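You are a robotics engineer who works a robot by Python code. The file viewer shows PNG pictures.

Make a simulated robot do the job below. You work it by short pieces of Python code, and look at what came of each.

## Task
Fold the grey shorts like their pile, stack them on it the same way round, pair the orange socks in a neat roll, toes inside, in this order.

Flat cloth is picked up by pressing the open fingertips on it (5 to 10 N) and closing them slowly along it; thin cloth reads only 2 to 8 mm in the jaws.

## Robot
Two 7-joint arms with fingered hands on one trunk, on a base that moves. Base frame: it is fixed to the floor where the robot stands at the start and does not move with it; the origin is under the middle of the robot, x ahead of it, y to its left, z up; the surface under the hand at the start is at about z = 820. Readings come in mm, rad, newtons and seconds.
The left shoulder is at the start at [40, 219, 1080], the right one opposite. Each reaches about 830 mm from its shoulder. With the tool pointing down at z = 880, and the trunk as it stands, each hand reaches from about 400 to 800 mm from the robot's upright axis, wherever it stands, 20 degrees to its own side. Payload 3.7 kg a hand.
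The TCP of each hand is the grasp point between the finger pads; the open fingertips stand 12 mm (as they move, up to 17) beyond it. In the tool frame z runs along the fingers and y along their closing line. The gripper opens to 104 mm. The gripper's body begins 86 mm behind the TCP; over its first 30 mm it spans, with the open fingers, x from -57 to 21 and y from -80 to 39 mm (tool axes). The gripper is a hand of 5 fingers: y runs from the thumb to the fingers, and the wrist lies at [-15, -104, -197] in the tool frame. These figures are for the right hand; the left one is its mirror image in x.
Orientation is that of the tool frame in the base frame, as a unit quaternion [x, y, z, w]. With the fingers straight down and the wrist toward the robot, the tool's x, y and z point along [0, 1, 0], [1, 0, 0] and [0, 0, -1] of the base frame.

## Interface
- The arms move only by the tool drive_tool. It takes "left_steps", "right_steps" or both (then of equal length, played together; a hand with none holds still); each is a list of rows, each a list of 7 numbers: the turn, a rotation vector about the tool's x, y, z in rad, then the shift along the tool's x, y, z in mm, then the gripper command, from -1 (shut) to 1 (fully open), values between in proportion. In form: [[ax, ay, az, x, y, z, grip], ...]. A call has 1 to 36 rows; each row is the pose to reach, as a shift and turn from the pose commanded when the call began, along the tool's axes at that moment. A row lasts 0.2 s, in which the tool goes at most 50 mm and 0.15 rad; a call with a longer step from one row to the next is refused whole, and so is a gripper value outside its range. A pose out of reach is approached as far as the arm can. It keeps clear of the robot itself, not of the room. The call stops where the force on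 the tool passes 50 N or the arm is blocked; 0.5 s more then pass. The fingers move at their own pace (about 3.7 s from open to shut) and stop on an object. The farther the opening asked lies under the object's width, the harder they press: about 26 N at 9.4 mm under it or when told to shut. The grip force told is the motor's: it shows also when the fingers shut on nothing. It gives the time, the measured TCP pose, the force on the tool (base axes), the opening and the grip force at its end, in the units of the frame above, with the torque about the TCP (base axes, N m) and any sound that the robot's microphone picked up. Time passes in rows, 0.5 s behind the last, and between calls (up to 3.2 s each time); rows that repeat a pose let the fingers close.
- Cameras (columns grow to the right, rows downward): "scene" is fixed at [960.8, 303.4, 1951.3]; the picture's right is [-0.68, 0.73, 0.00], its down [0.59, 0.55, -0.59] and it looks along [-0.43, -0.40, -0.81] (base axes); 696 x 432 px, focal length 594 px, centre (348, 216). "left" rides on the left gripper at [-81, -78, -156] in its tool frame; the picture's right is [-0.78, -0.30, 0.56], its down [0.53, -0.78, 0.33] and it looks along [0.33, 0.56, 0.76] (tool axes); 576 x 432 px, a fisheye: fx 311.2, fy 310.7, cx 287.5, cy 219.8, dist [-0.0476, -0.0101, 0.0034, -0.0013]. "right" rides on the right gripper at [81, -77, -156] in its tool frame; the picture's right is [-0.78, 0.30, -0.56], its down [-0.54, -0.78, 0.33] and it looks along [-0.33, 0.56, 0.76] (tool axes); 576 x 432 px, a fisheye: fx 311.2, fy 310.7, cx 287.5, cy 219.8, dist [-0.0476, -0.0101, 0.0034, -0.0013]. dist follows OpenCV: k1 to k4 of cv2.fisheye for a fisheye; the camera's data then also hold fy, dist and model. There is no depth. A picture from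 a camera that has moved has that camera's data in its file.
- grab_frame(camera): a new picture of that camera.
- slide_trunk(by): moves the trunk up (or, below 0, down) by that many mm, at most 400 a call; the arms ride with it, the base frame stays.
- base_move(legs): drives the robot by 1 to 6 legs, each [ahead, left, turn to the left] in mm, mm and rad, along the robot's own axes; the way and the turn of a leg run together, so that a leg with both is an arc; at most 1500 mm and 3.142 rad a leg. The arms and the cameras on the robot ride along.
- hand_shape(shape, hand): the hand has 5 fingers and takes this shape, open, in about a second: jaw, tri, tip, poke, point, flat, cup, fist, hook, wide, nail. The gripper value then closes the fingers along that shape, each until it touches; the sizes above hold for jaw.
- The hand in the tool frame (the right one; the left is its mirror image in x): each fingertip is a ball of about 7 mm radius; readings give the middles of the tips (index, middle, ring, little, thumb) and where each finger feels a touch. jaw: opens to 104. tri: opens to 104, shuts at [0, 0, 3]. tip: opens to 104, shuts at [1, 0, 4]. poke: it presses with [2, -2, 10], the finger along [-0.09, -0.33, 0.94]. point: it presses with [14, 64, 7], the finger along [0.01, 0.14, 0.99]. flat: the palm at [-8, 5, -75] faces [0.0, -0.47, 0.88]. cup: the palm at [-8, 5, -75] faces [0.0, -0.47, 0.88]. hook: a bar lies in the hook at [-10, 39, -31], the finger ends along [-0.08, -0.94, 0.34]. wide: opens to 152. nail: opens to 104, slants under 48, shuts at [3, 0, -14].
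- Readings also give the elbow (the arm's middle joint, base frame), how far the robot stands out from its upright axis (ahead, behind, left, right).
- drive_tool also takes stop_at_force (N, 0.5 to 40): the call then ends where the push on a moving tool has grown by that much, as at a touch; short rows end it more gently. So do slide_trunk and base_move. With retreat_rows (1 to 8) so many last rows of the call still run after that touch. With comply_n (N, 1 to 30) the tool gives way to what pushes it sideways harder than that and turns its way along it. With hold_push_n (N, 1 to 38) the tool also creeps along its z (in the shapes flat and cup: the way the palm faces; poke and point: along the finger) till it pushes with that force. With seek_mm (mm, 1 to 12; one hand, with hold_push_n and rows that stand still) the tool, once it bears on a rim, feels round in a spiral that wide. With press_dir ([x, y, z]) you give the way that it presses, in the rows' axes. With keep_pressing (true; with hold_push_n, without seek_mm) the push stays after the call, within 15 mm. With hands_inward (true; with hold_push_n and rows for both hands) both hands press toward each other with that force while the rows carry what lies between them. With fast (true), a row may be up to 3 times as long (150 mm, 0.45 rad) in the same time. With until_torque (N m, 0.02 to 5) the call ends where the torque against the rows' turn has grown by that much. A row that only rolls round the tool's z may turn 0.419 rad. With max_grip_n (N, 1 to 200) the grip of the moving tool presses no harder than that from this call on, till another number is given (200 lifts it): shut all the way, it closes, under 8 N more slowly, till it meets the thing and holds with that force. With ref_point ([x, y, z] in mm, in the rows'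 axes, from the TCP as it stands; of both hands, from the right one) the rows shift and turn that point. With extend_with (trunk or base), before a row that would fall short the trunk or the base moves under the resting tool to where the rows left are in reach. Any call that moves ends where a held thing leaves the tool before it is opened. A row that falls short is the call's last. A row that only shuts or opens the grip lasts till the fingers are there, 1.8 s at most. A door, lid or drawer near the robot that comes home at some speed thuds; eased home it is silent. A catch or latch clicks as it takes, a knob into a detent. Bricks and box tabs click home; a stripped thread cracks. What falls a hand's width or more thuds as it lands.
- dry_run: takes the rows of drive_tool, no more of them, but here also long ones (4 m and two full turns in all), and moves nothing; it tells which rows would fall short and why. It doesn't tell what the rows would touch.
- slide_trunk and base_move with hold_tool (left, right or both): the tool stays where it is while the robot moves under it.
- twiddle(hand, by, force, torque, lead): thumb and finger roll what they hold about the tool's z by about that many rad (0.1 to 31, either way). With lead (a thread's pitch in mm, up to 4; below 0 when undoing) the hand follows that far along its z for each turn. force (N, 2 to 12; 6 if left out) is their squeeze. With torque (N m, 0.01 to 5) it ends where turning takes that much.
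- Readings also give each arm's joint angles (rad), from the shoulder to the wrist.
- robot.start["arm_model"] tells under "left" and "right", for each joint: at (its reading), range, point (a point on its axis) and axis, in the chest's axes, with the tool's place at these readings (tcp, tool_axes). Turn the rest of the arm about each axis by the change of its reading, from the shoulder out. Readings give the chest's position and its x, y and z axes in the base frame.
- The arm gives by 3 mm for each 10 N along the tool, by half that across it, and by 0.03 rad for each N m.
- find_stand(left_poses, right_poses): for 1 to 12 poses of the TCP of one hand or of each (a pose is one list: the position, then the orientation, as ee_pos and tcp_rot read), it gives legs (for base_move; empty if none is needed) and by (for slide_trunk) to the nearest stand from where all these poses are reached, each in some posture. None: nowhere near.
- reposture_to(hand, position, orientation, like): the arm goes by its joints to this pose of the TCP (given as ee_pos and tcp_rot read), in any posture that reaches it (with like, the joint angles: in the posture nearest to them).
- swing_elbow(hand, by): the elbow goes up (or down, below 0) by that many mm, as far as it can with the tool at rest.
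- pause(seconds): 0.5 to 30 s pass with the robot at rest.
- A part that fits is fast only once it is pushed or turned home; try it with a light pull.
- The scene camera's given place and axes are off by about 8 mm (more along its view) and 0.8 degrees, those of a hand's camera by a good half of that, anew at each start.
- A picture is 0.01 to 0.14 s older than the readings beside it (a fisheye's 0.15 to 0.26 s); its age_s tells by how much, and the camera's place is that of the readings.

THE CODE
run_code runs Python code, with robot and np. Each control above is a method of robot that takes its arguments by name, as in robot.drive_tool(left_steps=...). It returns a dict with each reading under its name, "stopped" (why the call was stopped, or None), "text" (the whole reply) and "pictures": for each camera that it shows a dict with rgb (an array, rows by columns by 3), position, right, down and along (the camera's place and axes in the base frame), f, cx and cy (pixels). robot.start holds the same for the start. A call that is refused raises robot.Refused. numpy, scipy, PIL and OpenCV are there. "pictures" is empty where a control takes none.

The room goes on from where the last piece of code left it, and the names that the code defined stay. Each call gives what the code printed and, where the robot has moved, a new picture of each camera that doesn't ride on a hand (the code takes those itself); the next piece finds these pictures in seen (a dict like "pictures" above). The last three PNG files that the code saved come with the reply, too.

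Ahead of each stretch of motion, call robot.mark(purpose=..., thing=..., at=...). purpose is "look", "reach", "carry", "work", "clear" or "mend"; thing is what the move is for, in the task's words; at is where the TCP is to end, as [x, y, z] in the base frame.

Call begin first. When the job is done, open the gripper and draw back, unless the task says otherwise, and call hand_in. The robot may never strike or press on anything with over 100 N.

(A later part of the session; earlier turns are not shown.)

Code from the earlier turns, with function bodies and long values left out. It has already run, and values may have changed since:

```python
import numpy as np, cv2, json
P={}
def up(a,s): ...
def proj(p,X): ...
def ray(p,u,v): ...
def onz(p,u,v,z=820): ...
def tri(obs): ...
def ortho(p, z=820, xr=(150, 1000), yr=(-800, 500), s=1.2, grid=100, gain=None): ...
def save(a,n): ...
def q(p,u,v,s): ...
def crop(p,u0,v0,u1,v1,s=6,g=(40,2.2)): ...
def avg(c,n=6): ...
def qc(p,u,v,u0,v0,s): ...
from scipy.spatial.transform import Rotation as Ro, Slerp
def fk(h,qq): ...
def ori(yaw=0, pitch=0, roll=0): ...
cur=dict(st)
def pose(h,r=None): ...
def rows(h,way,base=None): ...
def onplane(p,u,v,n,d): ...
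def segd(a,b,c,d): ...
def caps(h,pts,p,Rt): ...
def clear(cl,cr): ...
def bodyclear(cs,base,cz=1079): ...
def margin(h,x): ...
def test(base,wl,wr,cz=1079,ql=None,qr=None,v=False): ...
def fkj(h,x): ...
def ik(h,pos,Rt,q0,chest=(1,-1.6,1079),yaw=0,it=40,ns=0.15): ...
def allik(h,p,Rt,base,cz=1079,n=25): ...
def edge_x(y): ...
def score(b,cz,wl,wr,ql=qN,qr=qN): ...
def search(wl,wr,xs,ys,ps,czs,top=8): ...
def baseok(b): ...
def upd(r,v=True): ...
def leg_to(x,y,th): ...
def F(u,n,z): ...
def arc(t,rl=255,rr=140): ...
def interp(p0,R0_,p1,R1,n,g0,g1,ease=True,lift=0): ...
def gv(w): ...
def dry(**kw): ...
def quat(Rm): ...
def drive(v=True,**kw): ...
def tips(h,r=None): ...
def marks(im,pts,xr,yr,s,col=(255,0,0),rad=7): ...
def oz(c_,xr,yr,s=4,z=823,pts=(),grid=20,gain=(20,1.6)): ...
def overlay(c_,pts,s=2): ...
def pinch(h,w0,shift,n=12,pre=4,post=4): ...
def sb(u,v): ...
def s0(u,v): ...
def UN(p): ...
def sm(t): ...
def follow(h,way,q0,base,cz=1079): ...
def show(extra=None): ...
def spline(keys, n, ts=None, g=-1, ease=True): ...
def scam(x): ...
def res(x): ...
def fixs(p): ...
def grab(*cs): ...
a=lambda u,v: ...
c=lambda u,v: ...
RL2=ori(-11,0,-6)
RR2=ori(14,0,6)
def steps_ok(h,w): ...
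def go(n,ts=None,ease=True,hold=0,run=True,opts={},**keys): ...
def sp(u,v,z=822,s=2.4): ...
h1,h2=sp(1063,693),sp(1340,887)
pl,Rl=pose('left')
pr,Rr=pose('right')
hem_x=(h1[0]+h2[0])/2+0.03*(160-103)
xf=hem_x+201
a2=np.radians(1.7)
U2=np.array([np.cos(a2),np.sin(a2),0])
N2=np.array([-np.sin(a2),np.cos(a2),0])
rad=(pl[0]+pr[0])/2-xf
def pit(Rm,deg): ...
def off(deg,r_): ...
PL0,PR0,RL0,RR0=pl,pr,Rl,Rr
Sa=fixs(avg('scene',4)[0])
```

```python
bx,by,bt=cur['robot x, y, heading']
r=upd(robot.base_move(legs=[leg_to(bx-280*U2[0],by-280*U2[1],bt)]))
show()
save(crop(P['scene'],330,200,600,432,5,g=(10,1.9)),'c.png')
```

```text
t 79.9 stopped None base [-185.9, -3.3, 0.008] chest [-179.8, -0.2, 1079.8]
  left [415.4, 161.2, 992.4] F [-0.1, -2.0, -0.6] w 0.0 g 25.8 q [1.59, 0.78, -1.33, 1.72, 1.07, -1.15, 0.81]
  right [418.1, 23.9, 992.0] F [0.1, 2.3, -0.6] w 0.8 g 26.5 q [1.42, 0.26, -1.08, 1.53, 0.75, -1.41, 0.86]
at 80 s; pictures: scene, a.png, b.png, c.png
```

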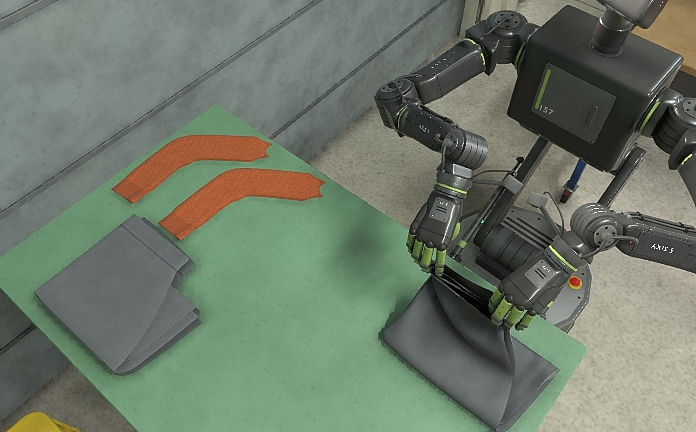

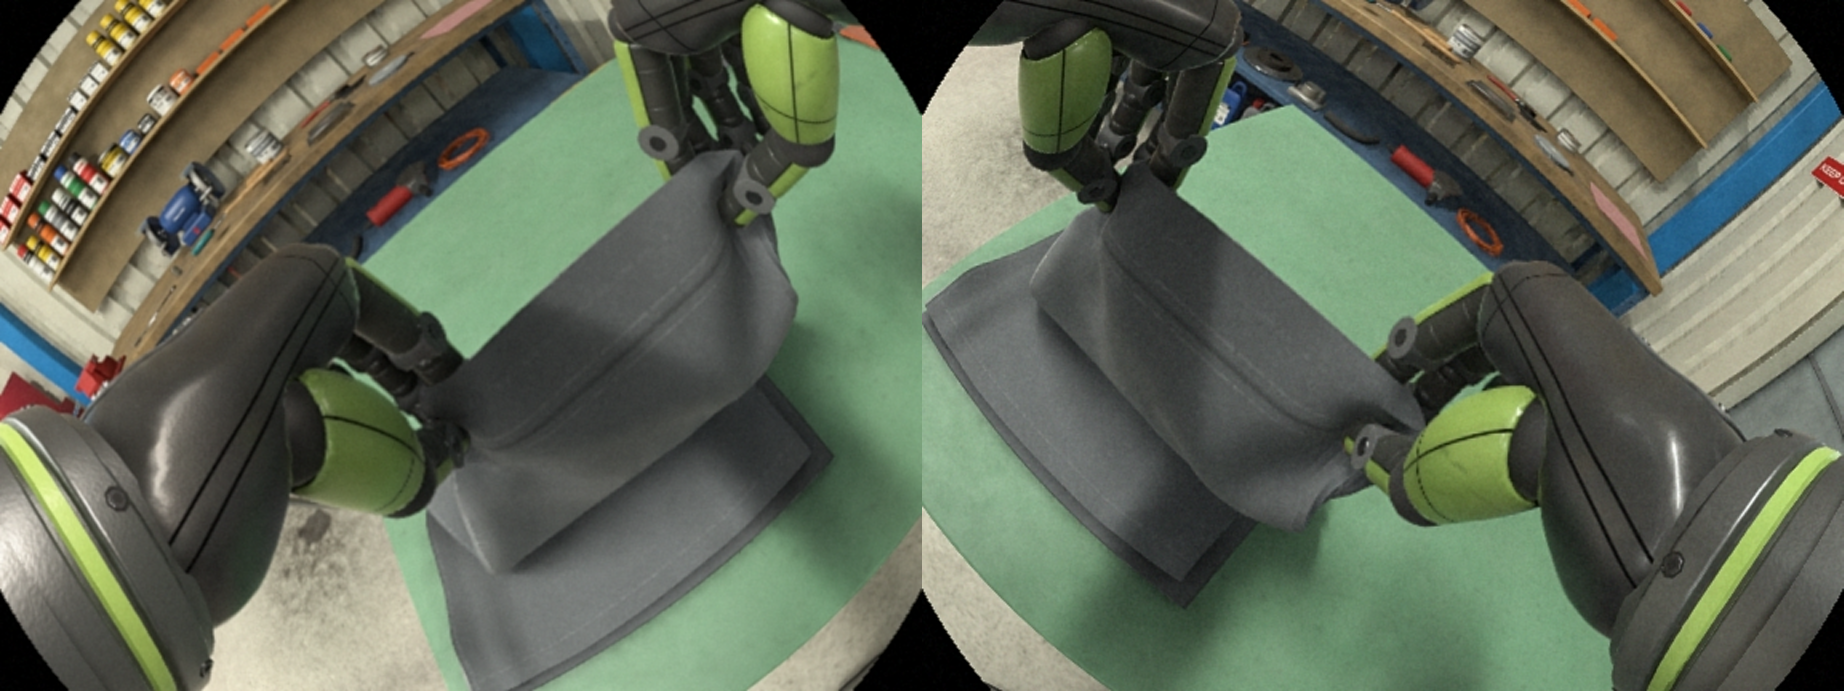

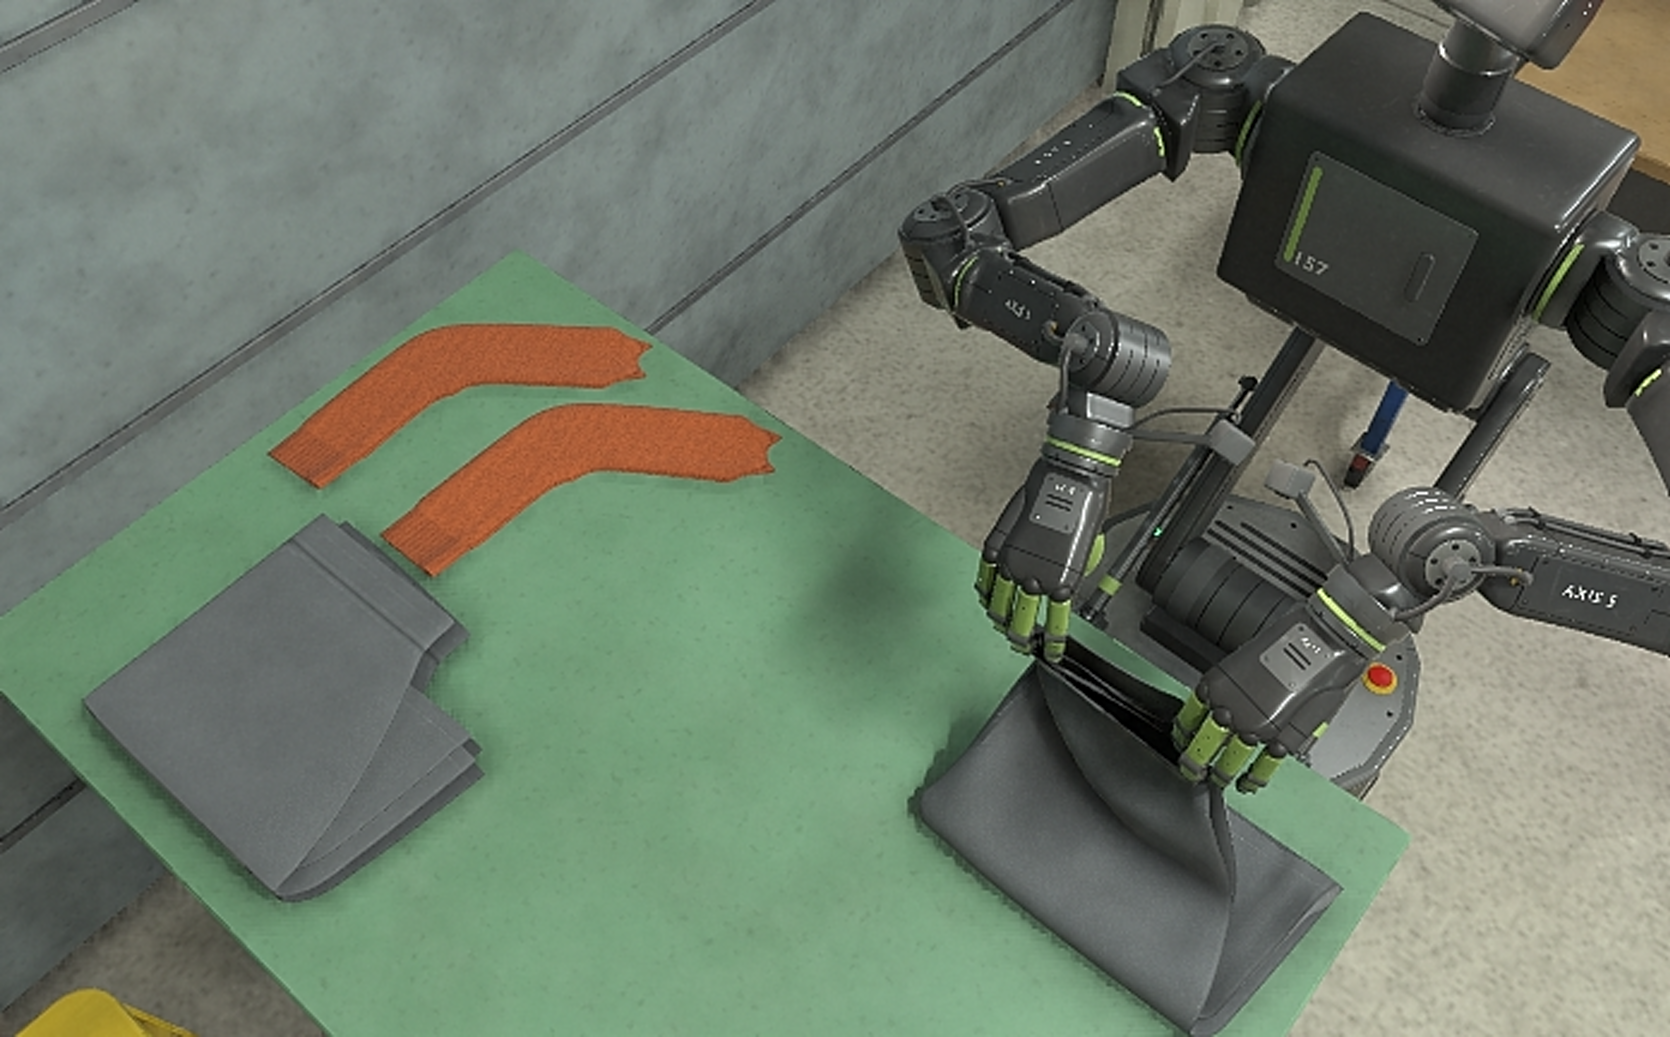

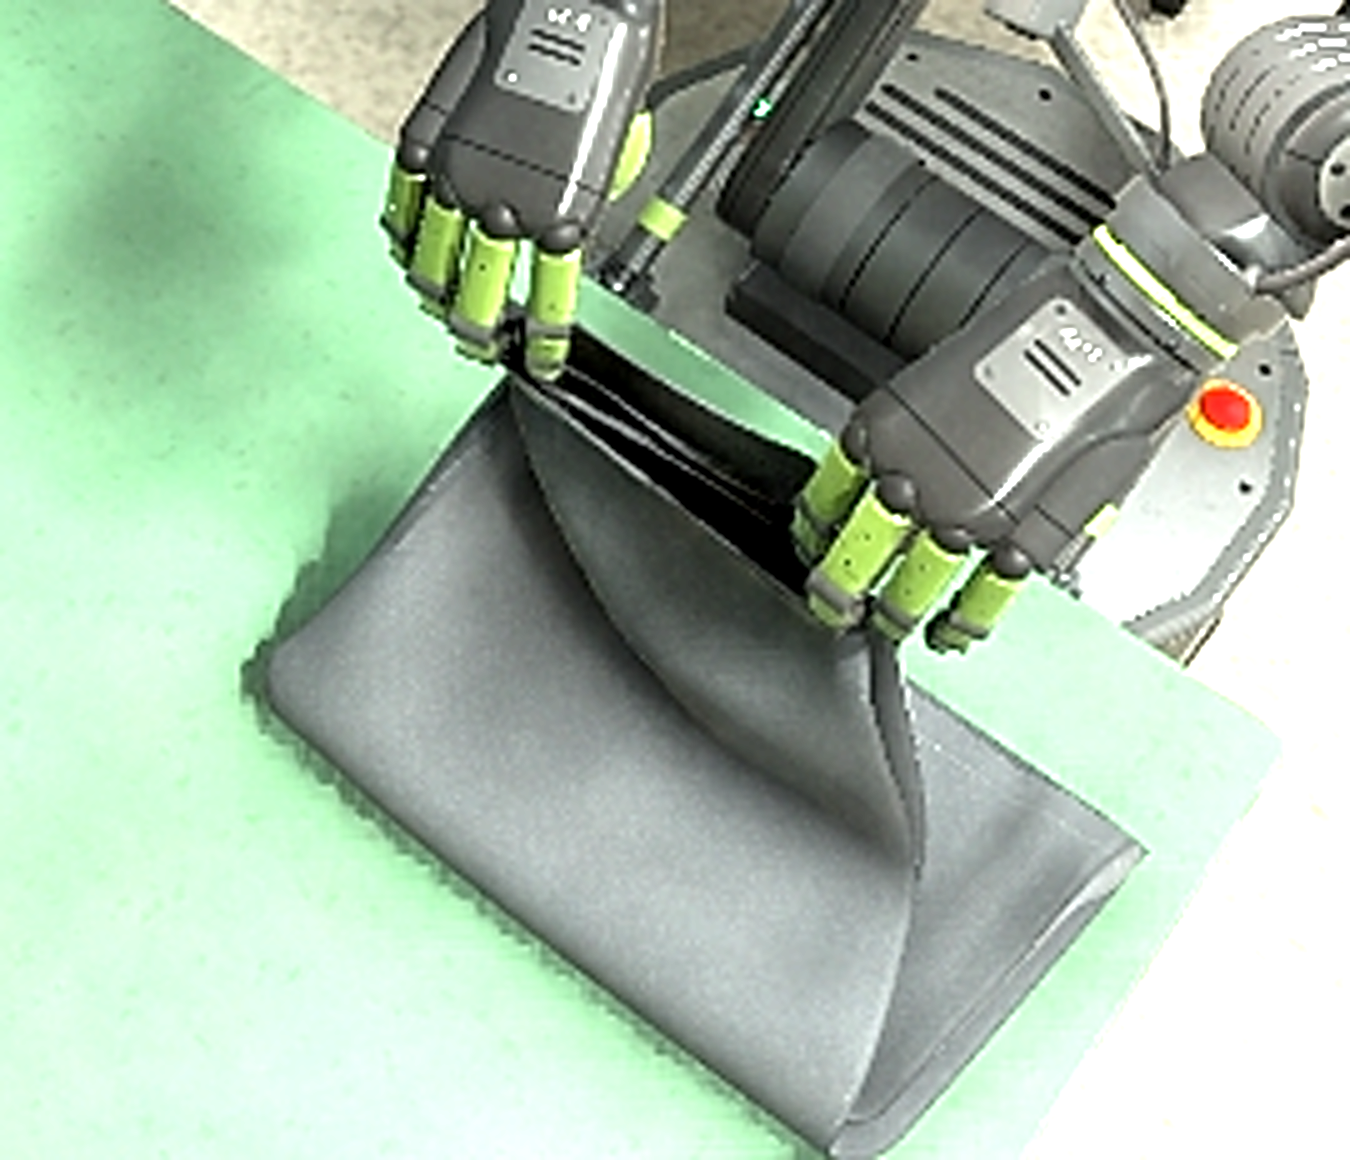

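```python
print(sp(1352,482,z=0),'fold now',sp(915,805,835),sp(1195,1035,835),'hem',sp(1340,887))
def tgt(P0_,x,z,dy=0):
    d=(x-(PL0[0]+PR0[0])/2)/U2[0]; p=P0_+U2*d+N2*dy; p[2]=z; return p
ks=[(375,960,27),(342,905,39),(328,858,46)]
r=go(12,[0,.35,.7,1],left=[(tgt(PL0,x,z,-2),pit(RL0,a)) for x,z,a in ks],right=[(tgt(PR0,x,z,2),pit(RR0,a)) for x,z,a in ks])
show()
save(oz('scene',(220,640),(-60,340),s=2.6,z=838,grid=20,gain=(20,1.8)),'c.png')
```

```text
[-748.62878062  -56.41875979    0.        ] fold now [535.63313602  -6.22651892 835.        ] [537.31486318 277.49361464 835.        ] hem [350.96114086 299.21652714 822.        ]
every row is in reach
t 82.8 stopped None base [-185.9, -3.3, 0.008] chest [-181.8, -0.3, 1079.8]
  left [326.5, 155.2, 857.8] F [0.3, -1.0, 0.9] w 0.0 g 25.7 q [0.92, 1.0, -1.43, 2.23, -0.45, -1.02, 1.54]
  right [328.0, 23.4, 858.8] F [-0.4, 0.5, 1.9] w 0.8 g 25.6 q [0.95, 0.44, -1.48, 2.04, -0.42, -1.31, 1.38]
   left joints allow a turn about the tool's z of : [1.571, -2.094]
   right joints allow a turn about the tool's z of : [1.571, -1.92]
at 83 s; pictures: scene, a.png, b.png, c.png
```

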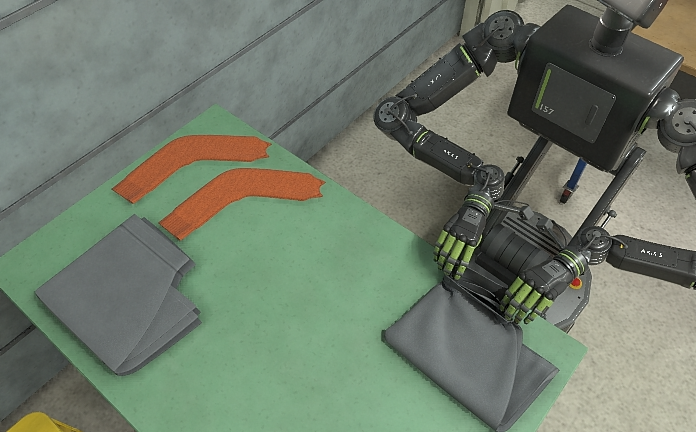

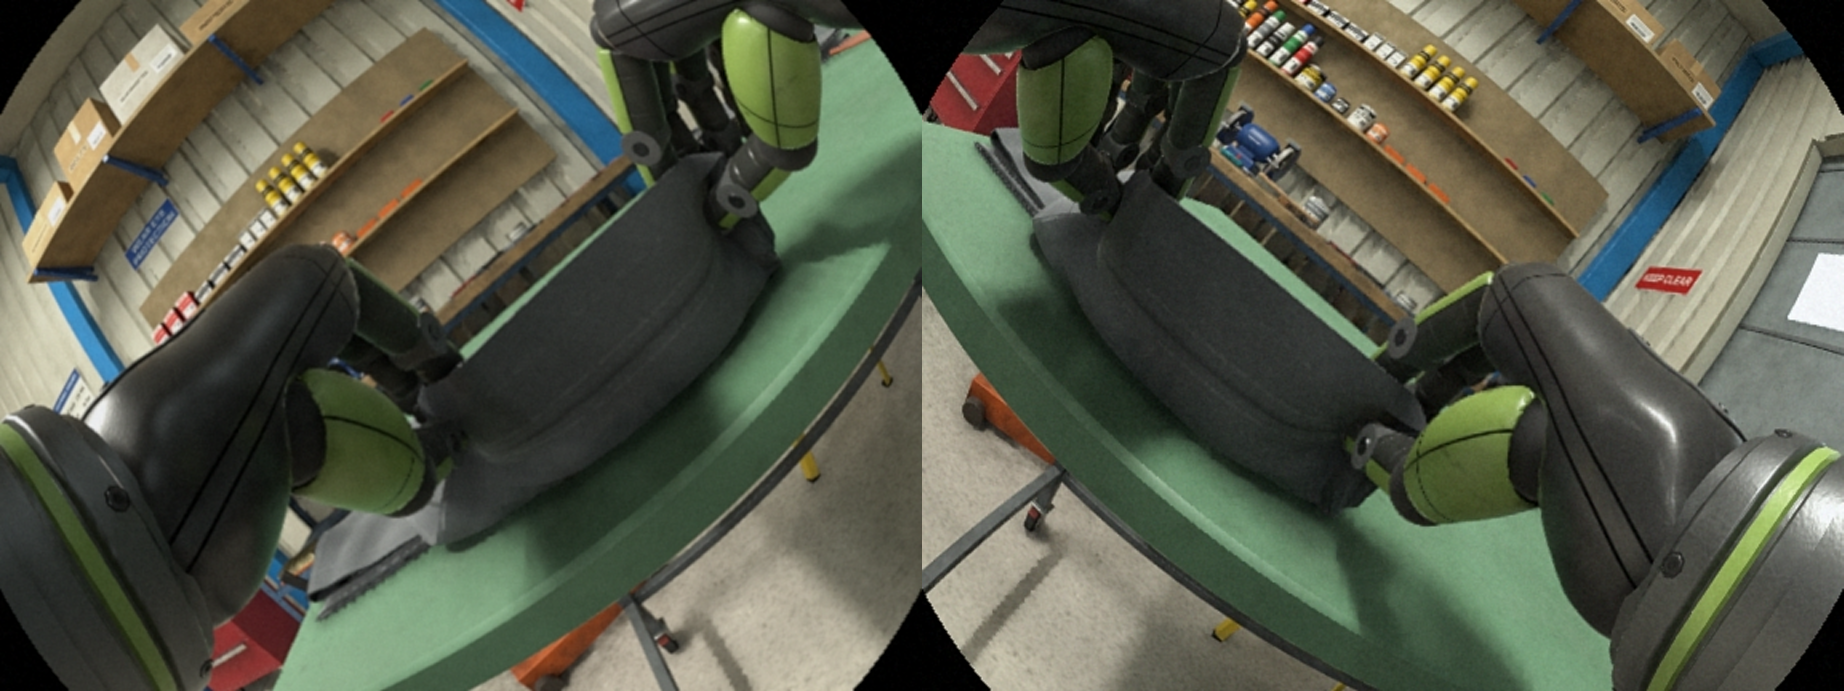

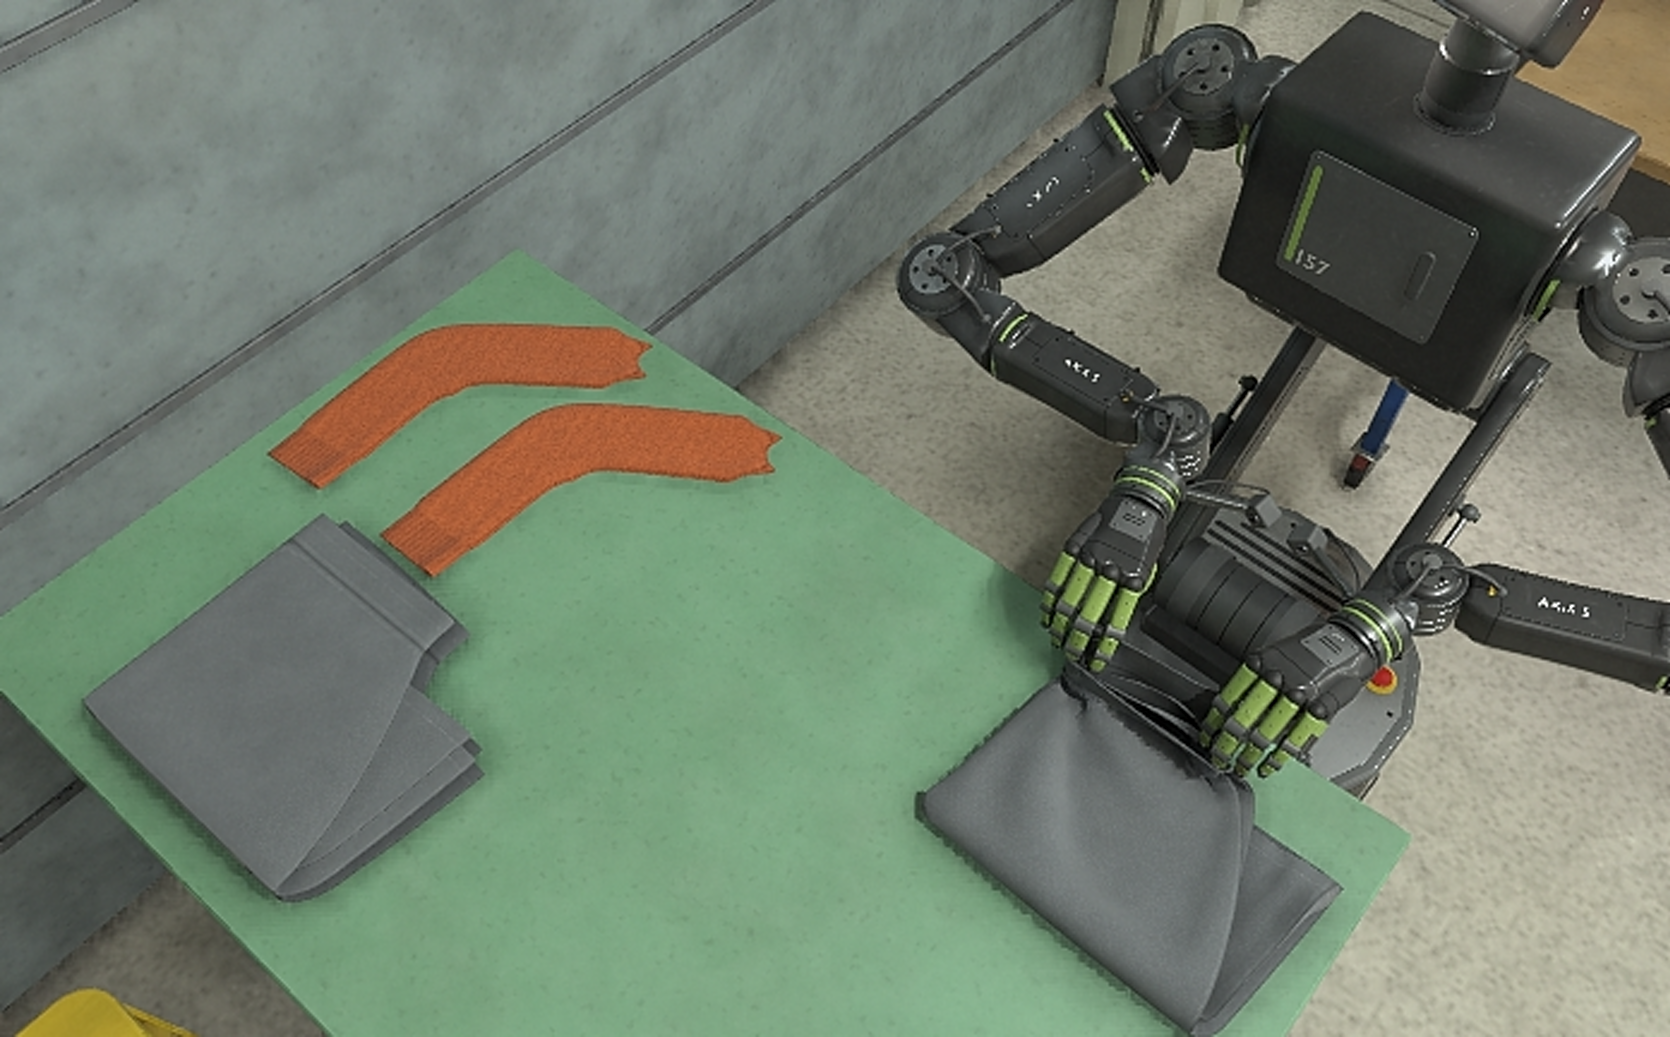

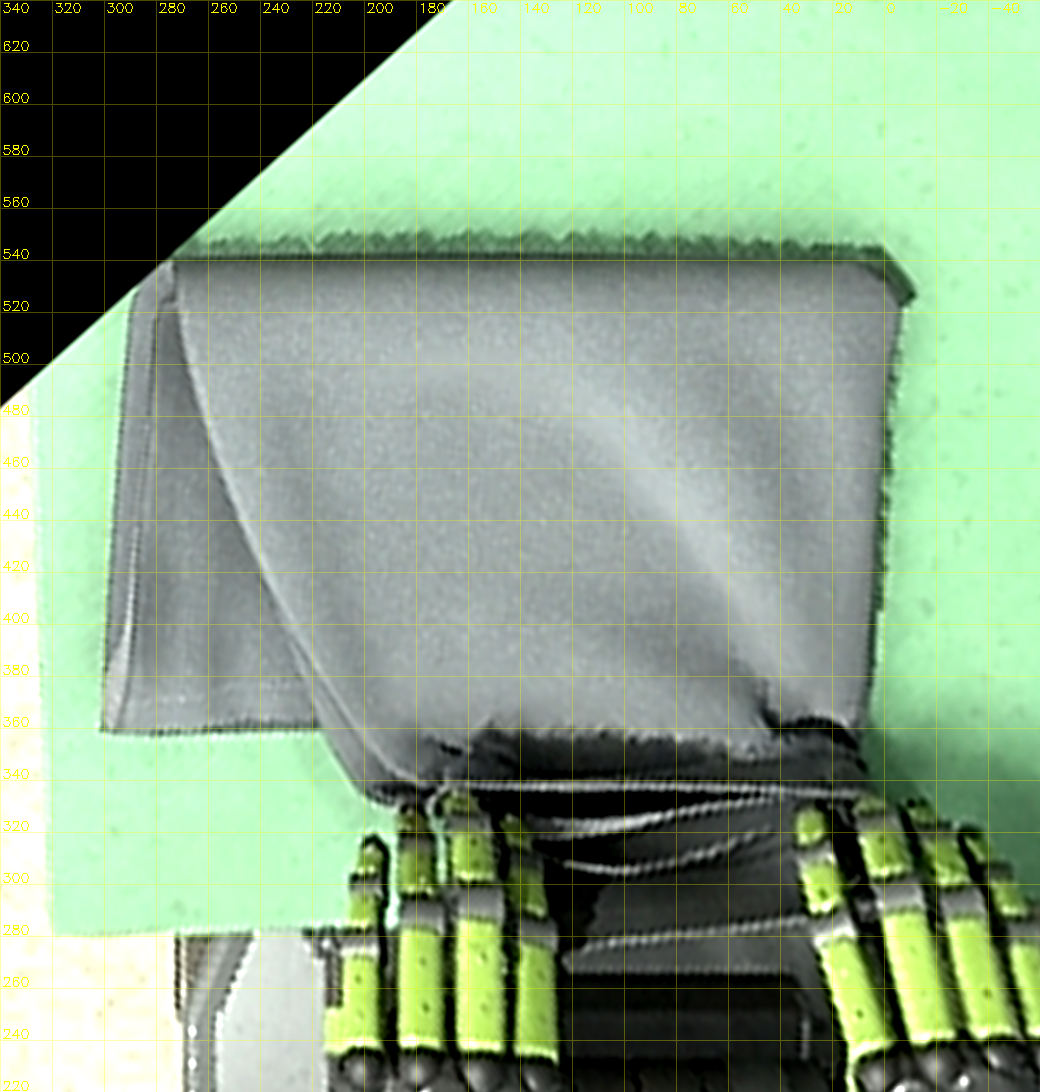

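```python
Rkeep=dict(P)
robot.mark(purpose='clear',thing='grey shorts',at=[255,90,905])
ks=[(310,857,40,gv(28)),(262,858,26,gv(40)),(250,885,18,gv(56))]
r=go(14,[0,.35,.75,1],ease=False,left=[(tgt(PL0,x,z,dy),pit(RL0,a),g) for (x,z,a,g),dy in zip(ks,(-1,1,12))],right=[(tgt(PR0,x,z,-dy),pit(RR0,a),g) for (x,z,a,g),dy in zip(ks,(-1,1,4))])
show()
save(oz('scene',(220,640),(-60,340),s=2.6,z=838,grid=20,gain=(20,1.8)),'c.png')
```

```text
every row is in reach
t 86.2 stopped None base [-185.9, -3.3, 0.008] chest [-181.6, 0.0, 1079.8]
  left [249.1, 167.6, 885.9] F [-0.1, 0.0, 0.0] w 54.0 g 0.1 q [1.21, 1.13, -1.36, 2.46, 0.51, -1.18, 1.26]
  right [252.4, 14.2, 884.2] F [0.4, 0.1, -0.3] w 54.5 g 0.1 q [1.04, 0.4, -1.23, 2.25, 0.28, -1.67, 1.22]
   left joints allow a turn about the tool's z of : [4.189, -1.571]
   right joints allow a turn about the tool's z of : [0.349, -4.363]
at 86 s; pictures: scene, a.png, b.png, c.png
```

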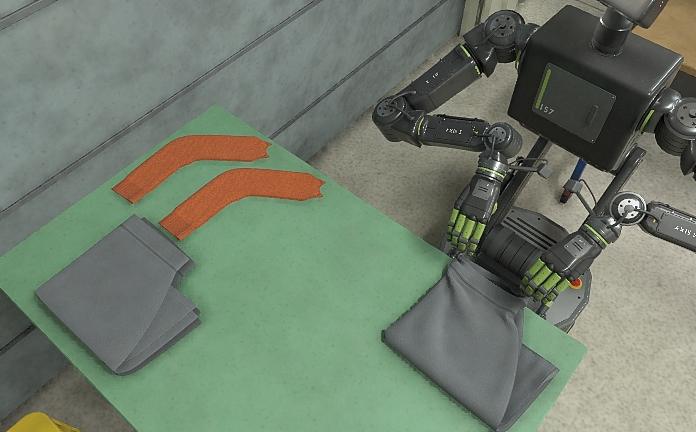

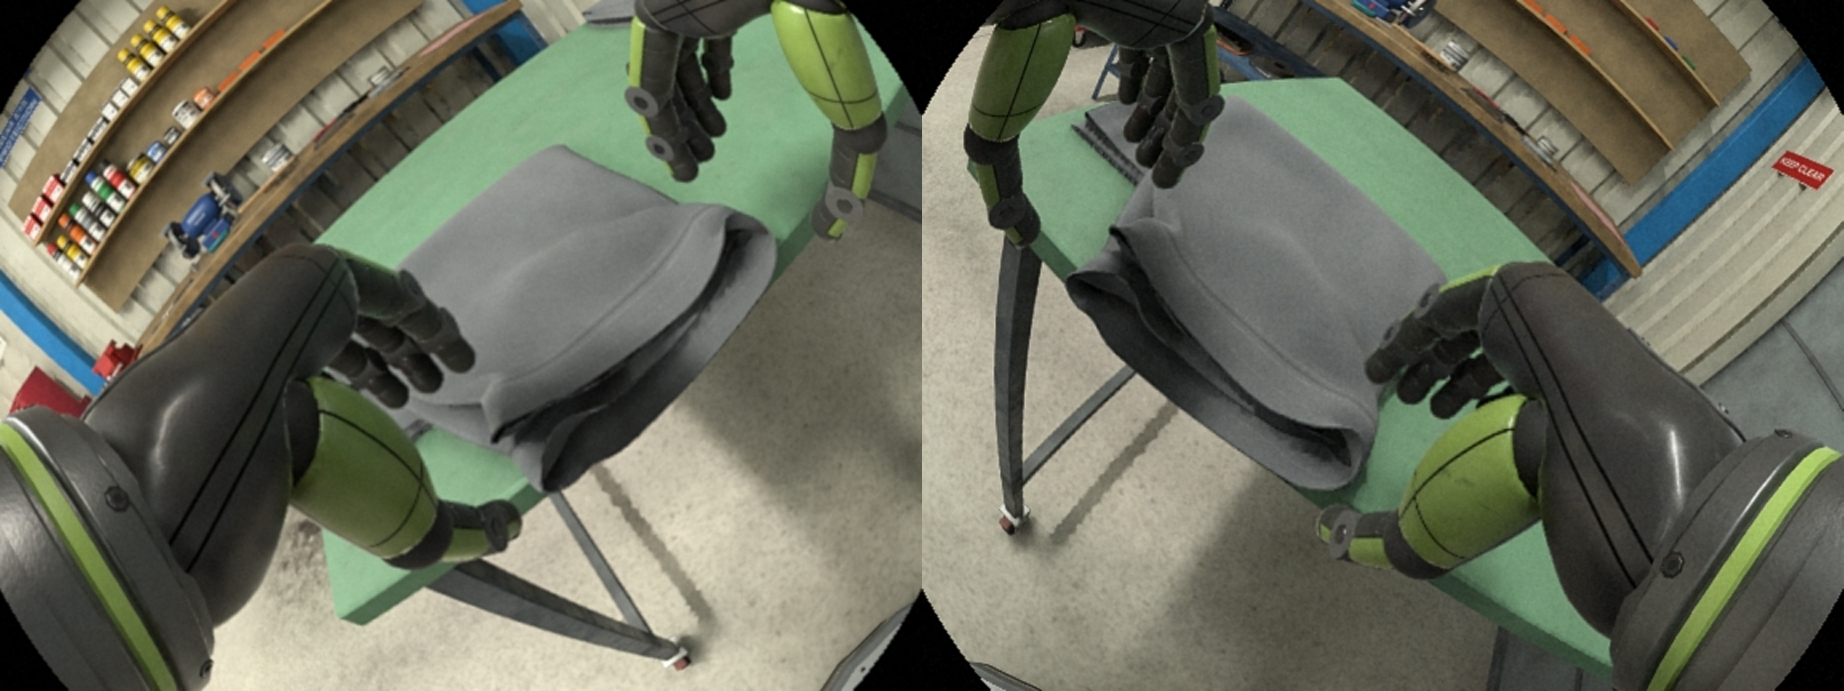

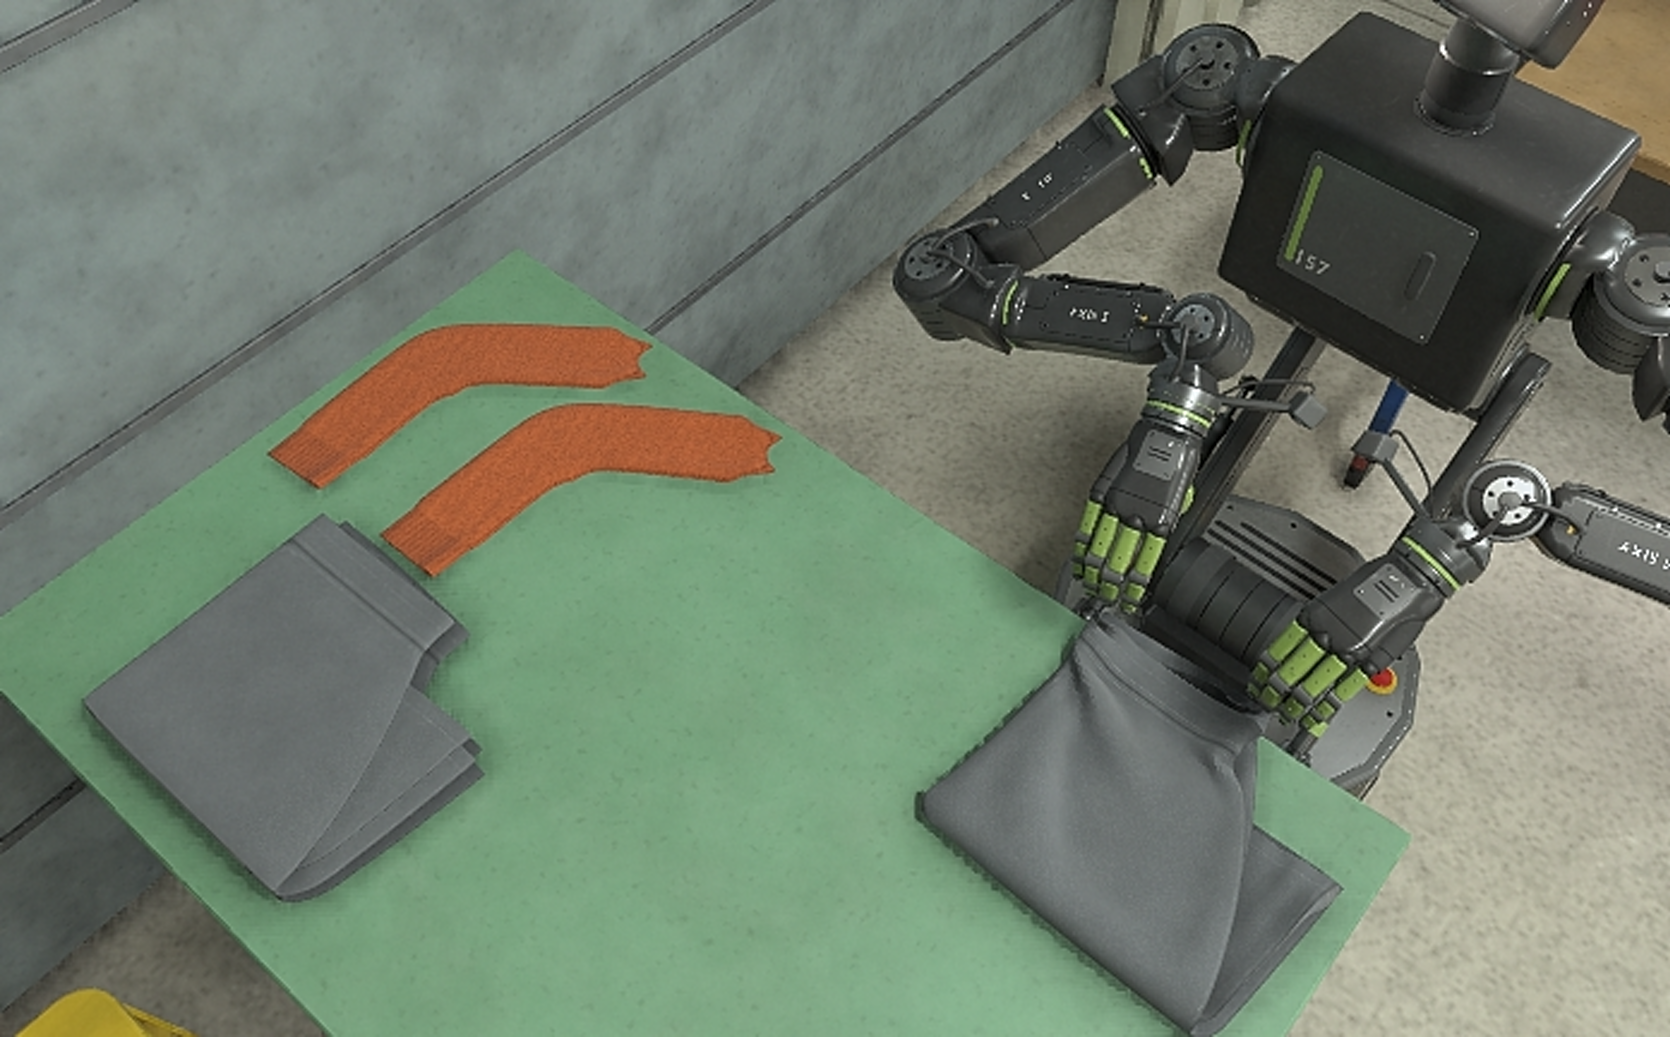

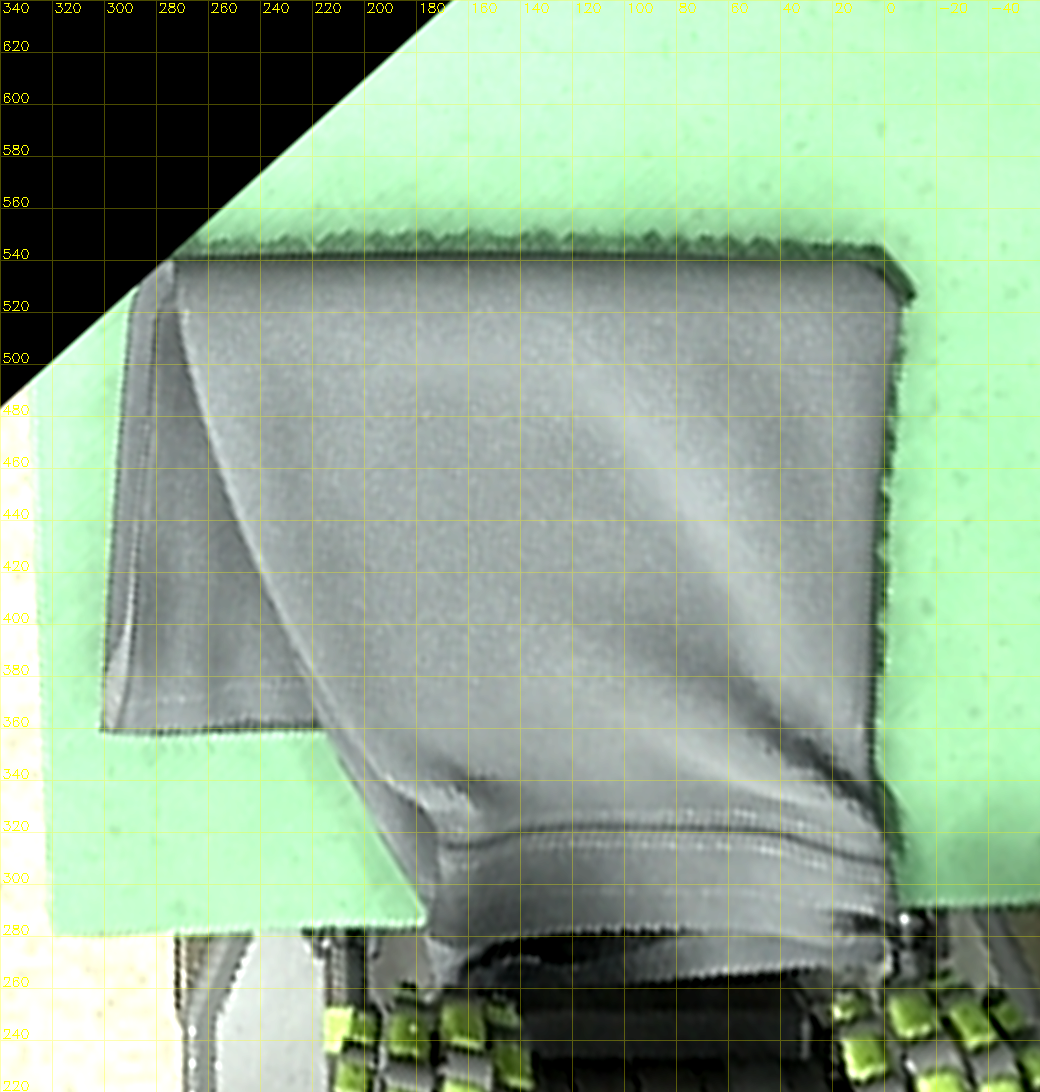

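```python
Sfold=P['scene']
robot.mark(purpose='reach',thing='grey shorts',at=[520,135,835])
RL3=ori(-8,0,-4);RR3=ori(8,0,4)
r=go(14,[0,.25,.7,1],left=[((280,182,935),pit(RL0,12),gv(58)),((450,226,935),RL3,gv(60)),((517,236,885),RL3,gv(60))],right=[((283,16,935),pit(RR0,12),gv(58)),((450,32,935),RR3,gv(60)),((517,38,885),RR3,gv(60))])
show()
tp=np.vstack([tips('left'),tips('right')])
save(np.hstack([oz(c_,(400,600),(-40,320),s=2.6,z=835,pts=tp) for c_ in('left','right')]),'c.png')
```

```text
every row is in reach
t 90.2 stopped None base [-185.9, -3.3, 0.008] chest [-179.2, 0.4, 1079.3]
  left [516.8, 237.1, 885.0] F [0.1, 0.0, -0.3] w 59.4 g 0.1 q [1.46, 0.55, -1.31, 0.96, 1.27, -1.03, 0.29]
  right [516.7, 38.2, 884.7] F [0.3, 0.2, 0.1] w 58.9 g 0.1 q [1.47, -0.1, -1.19, 0.59, 0.9, -1.1, 0.59]
   left joints allow a turn about the tool's z of : [0.524, -1.222]
   right joints allow a turn about the tool's z of : [0.349, -0.524]
at 90 s; pictures: scene, a.png, b.png, c.png
```

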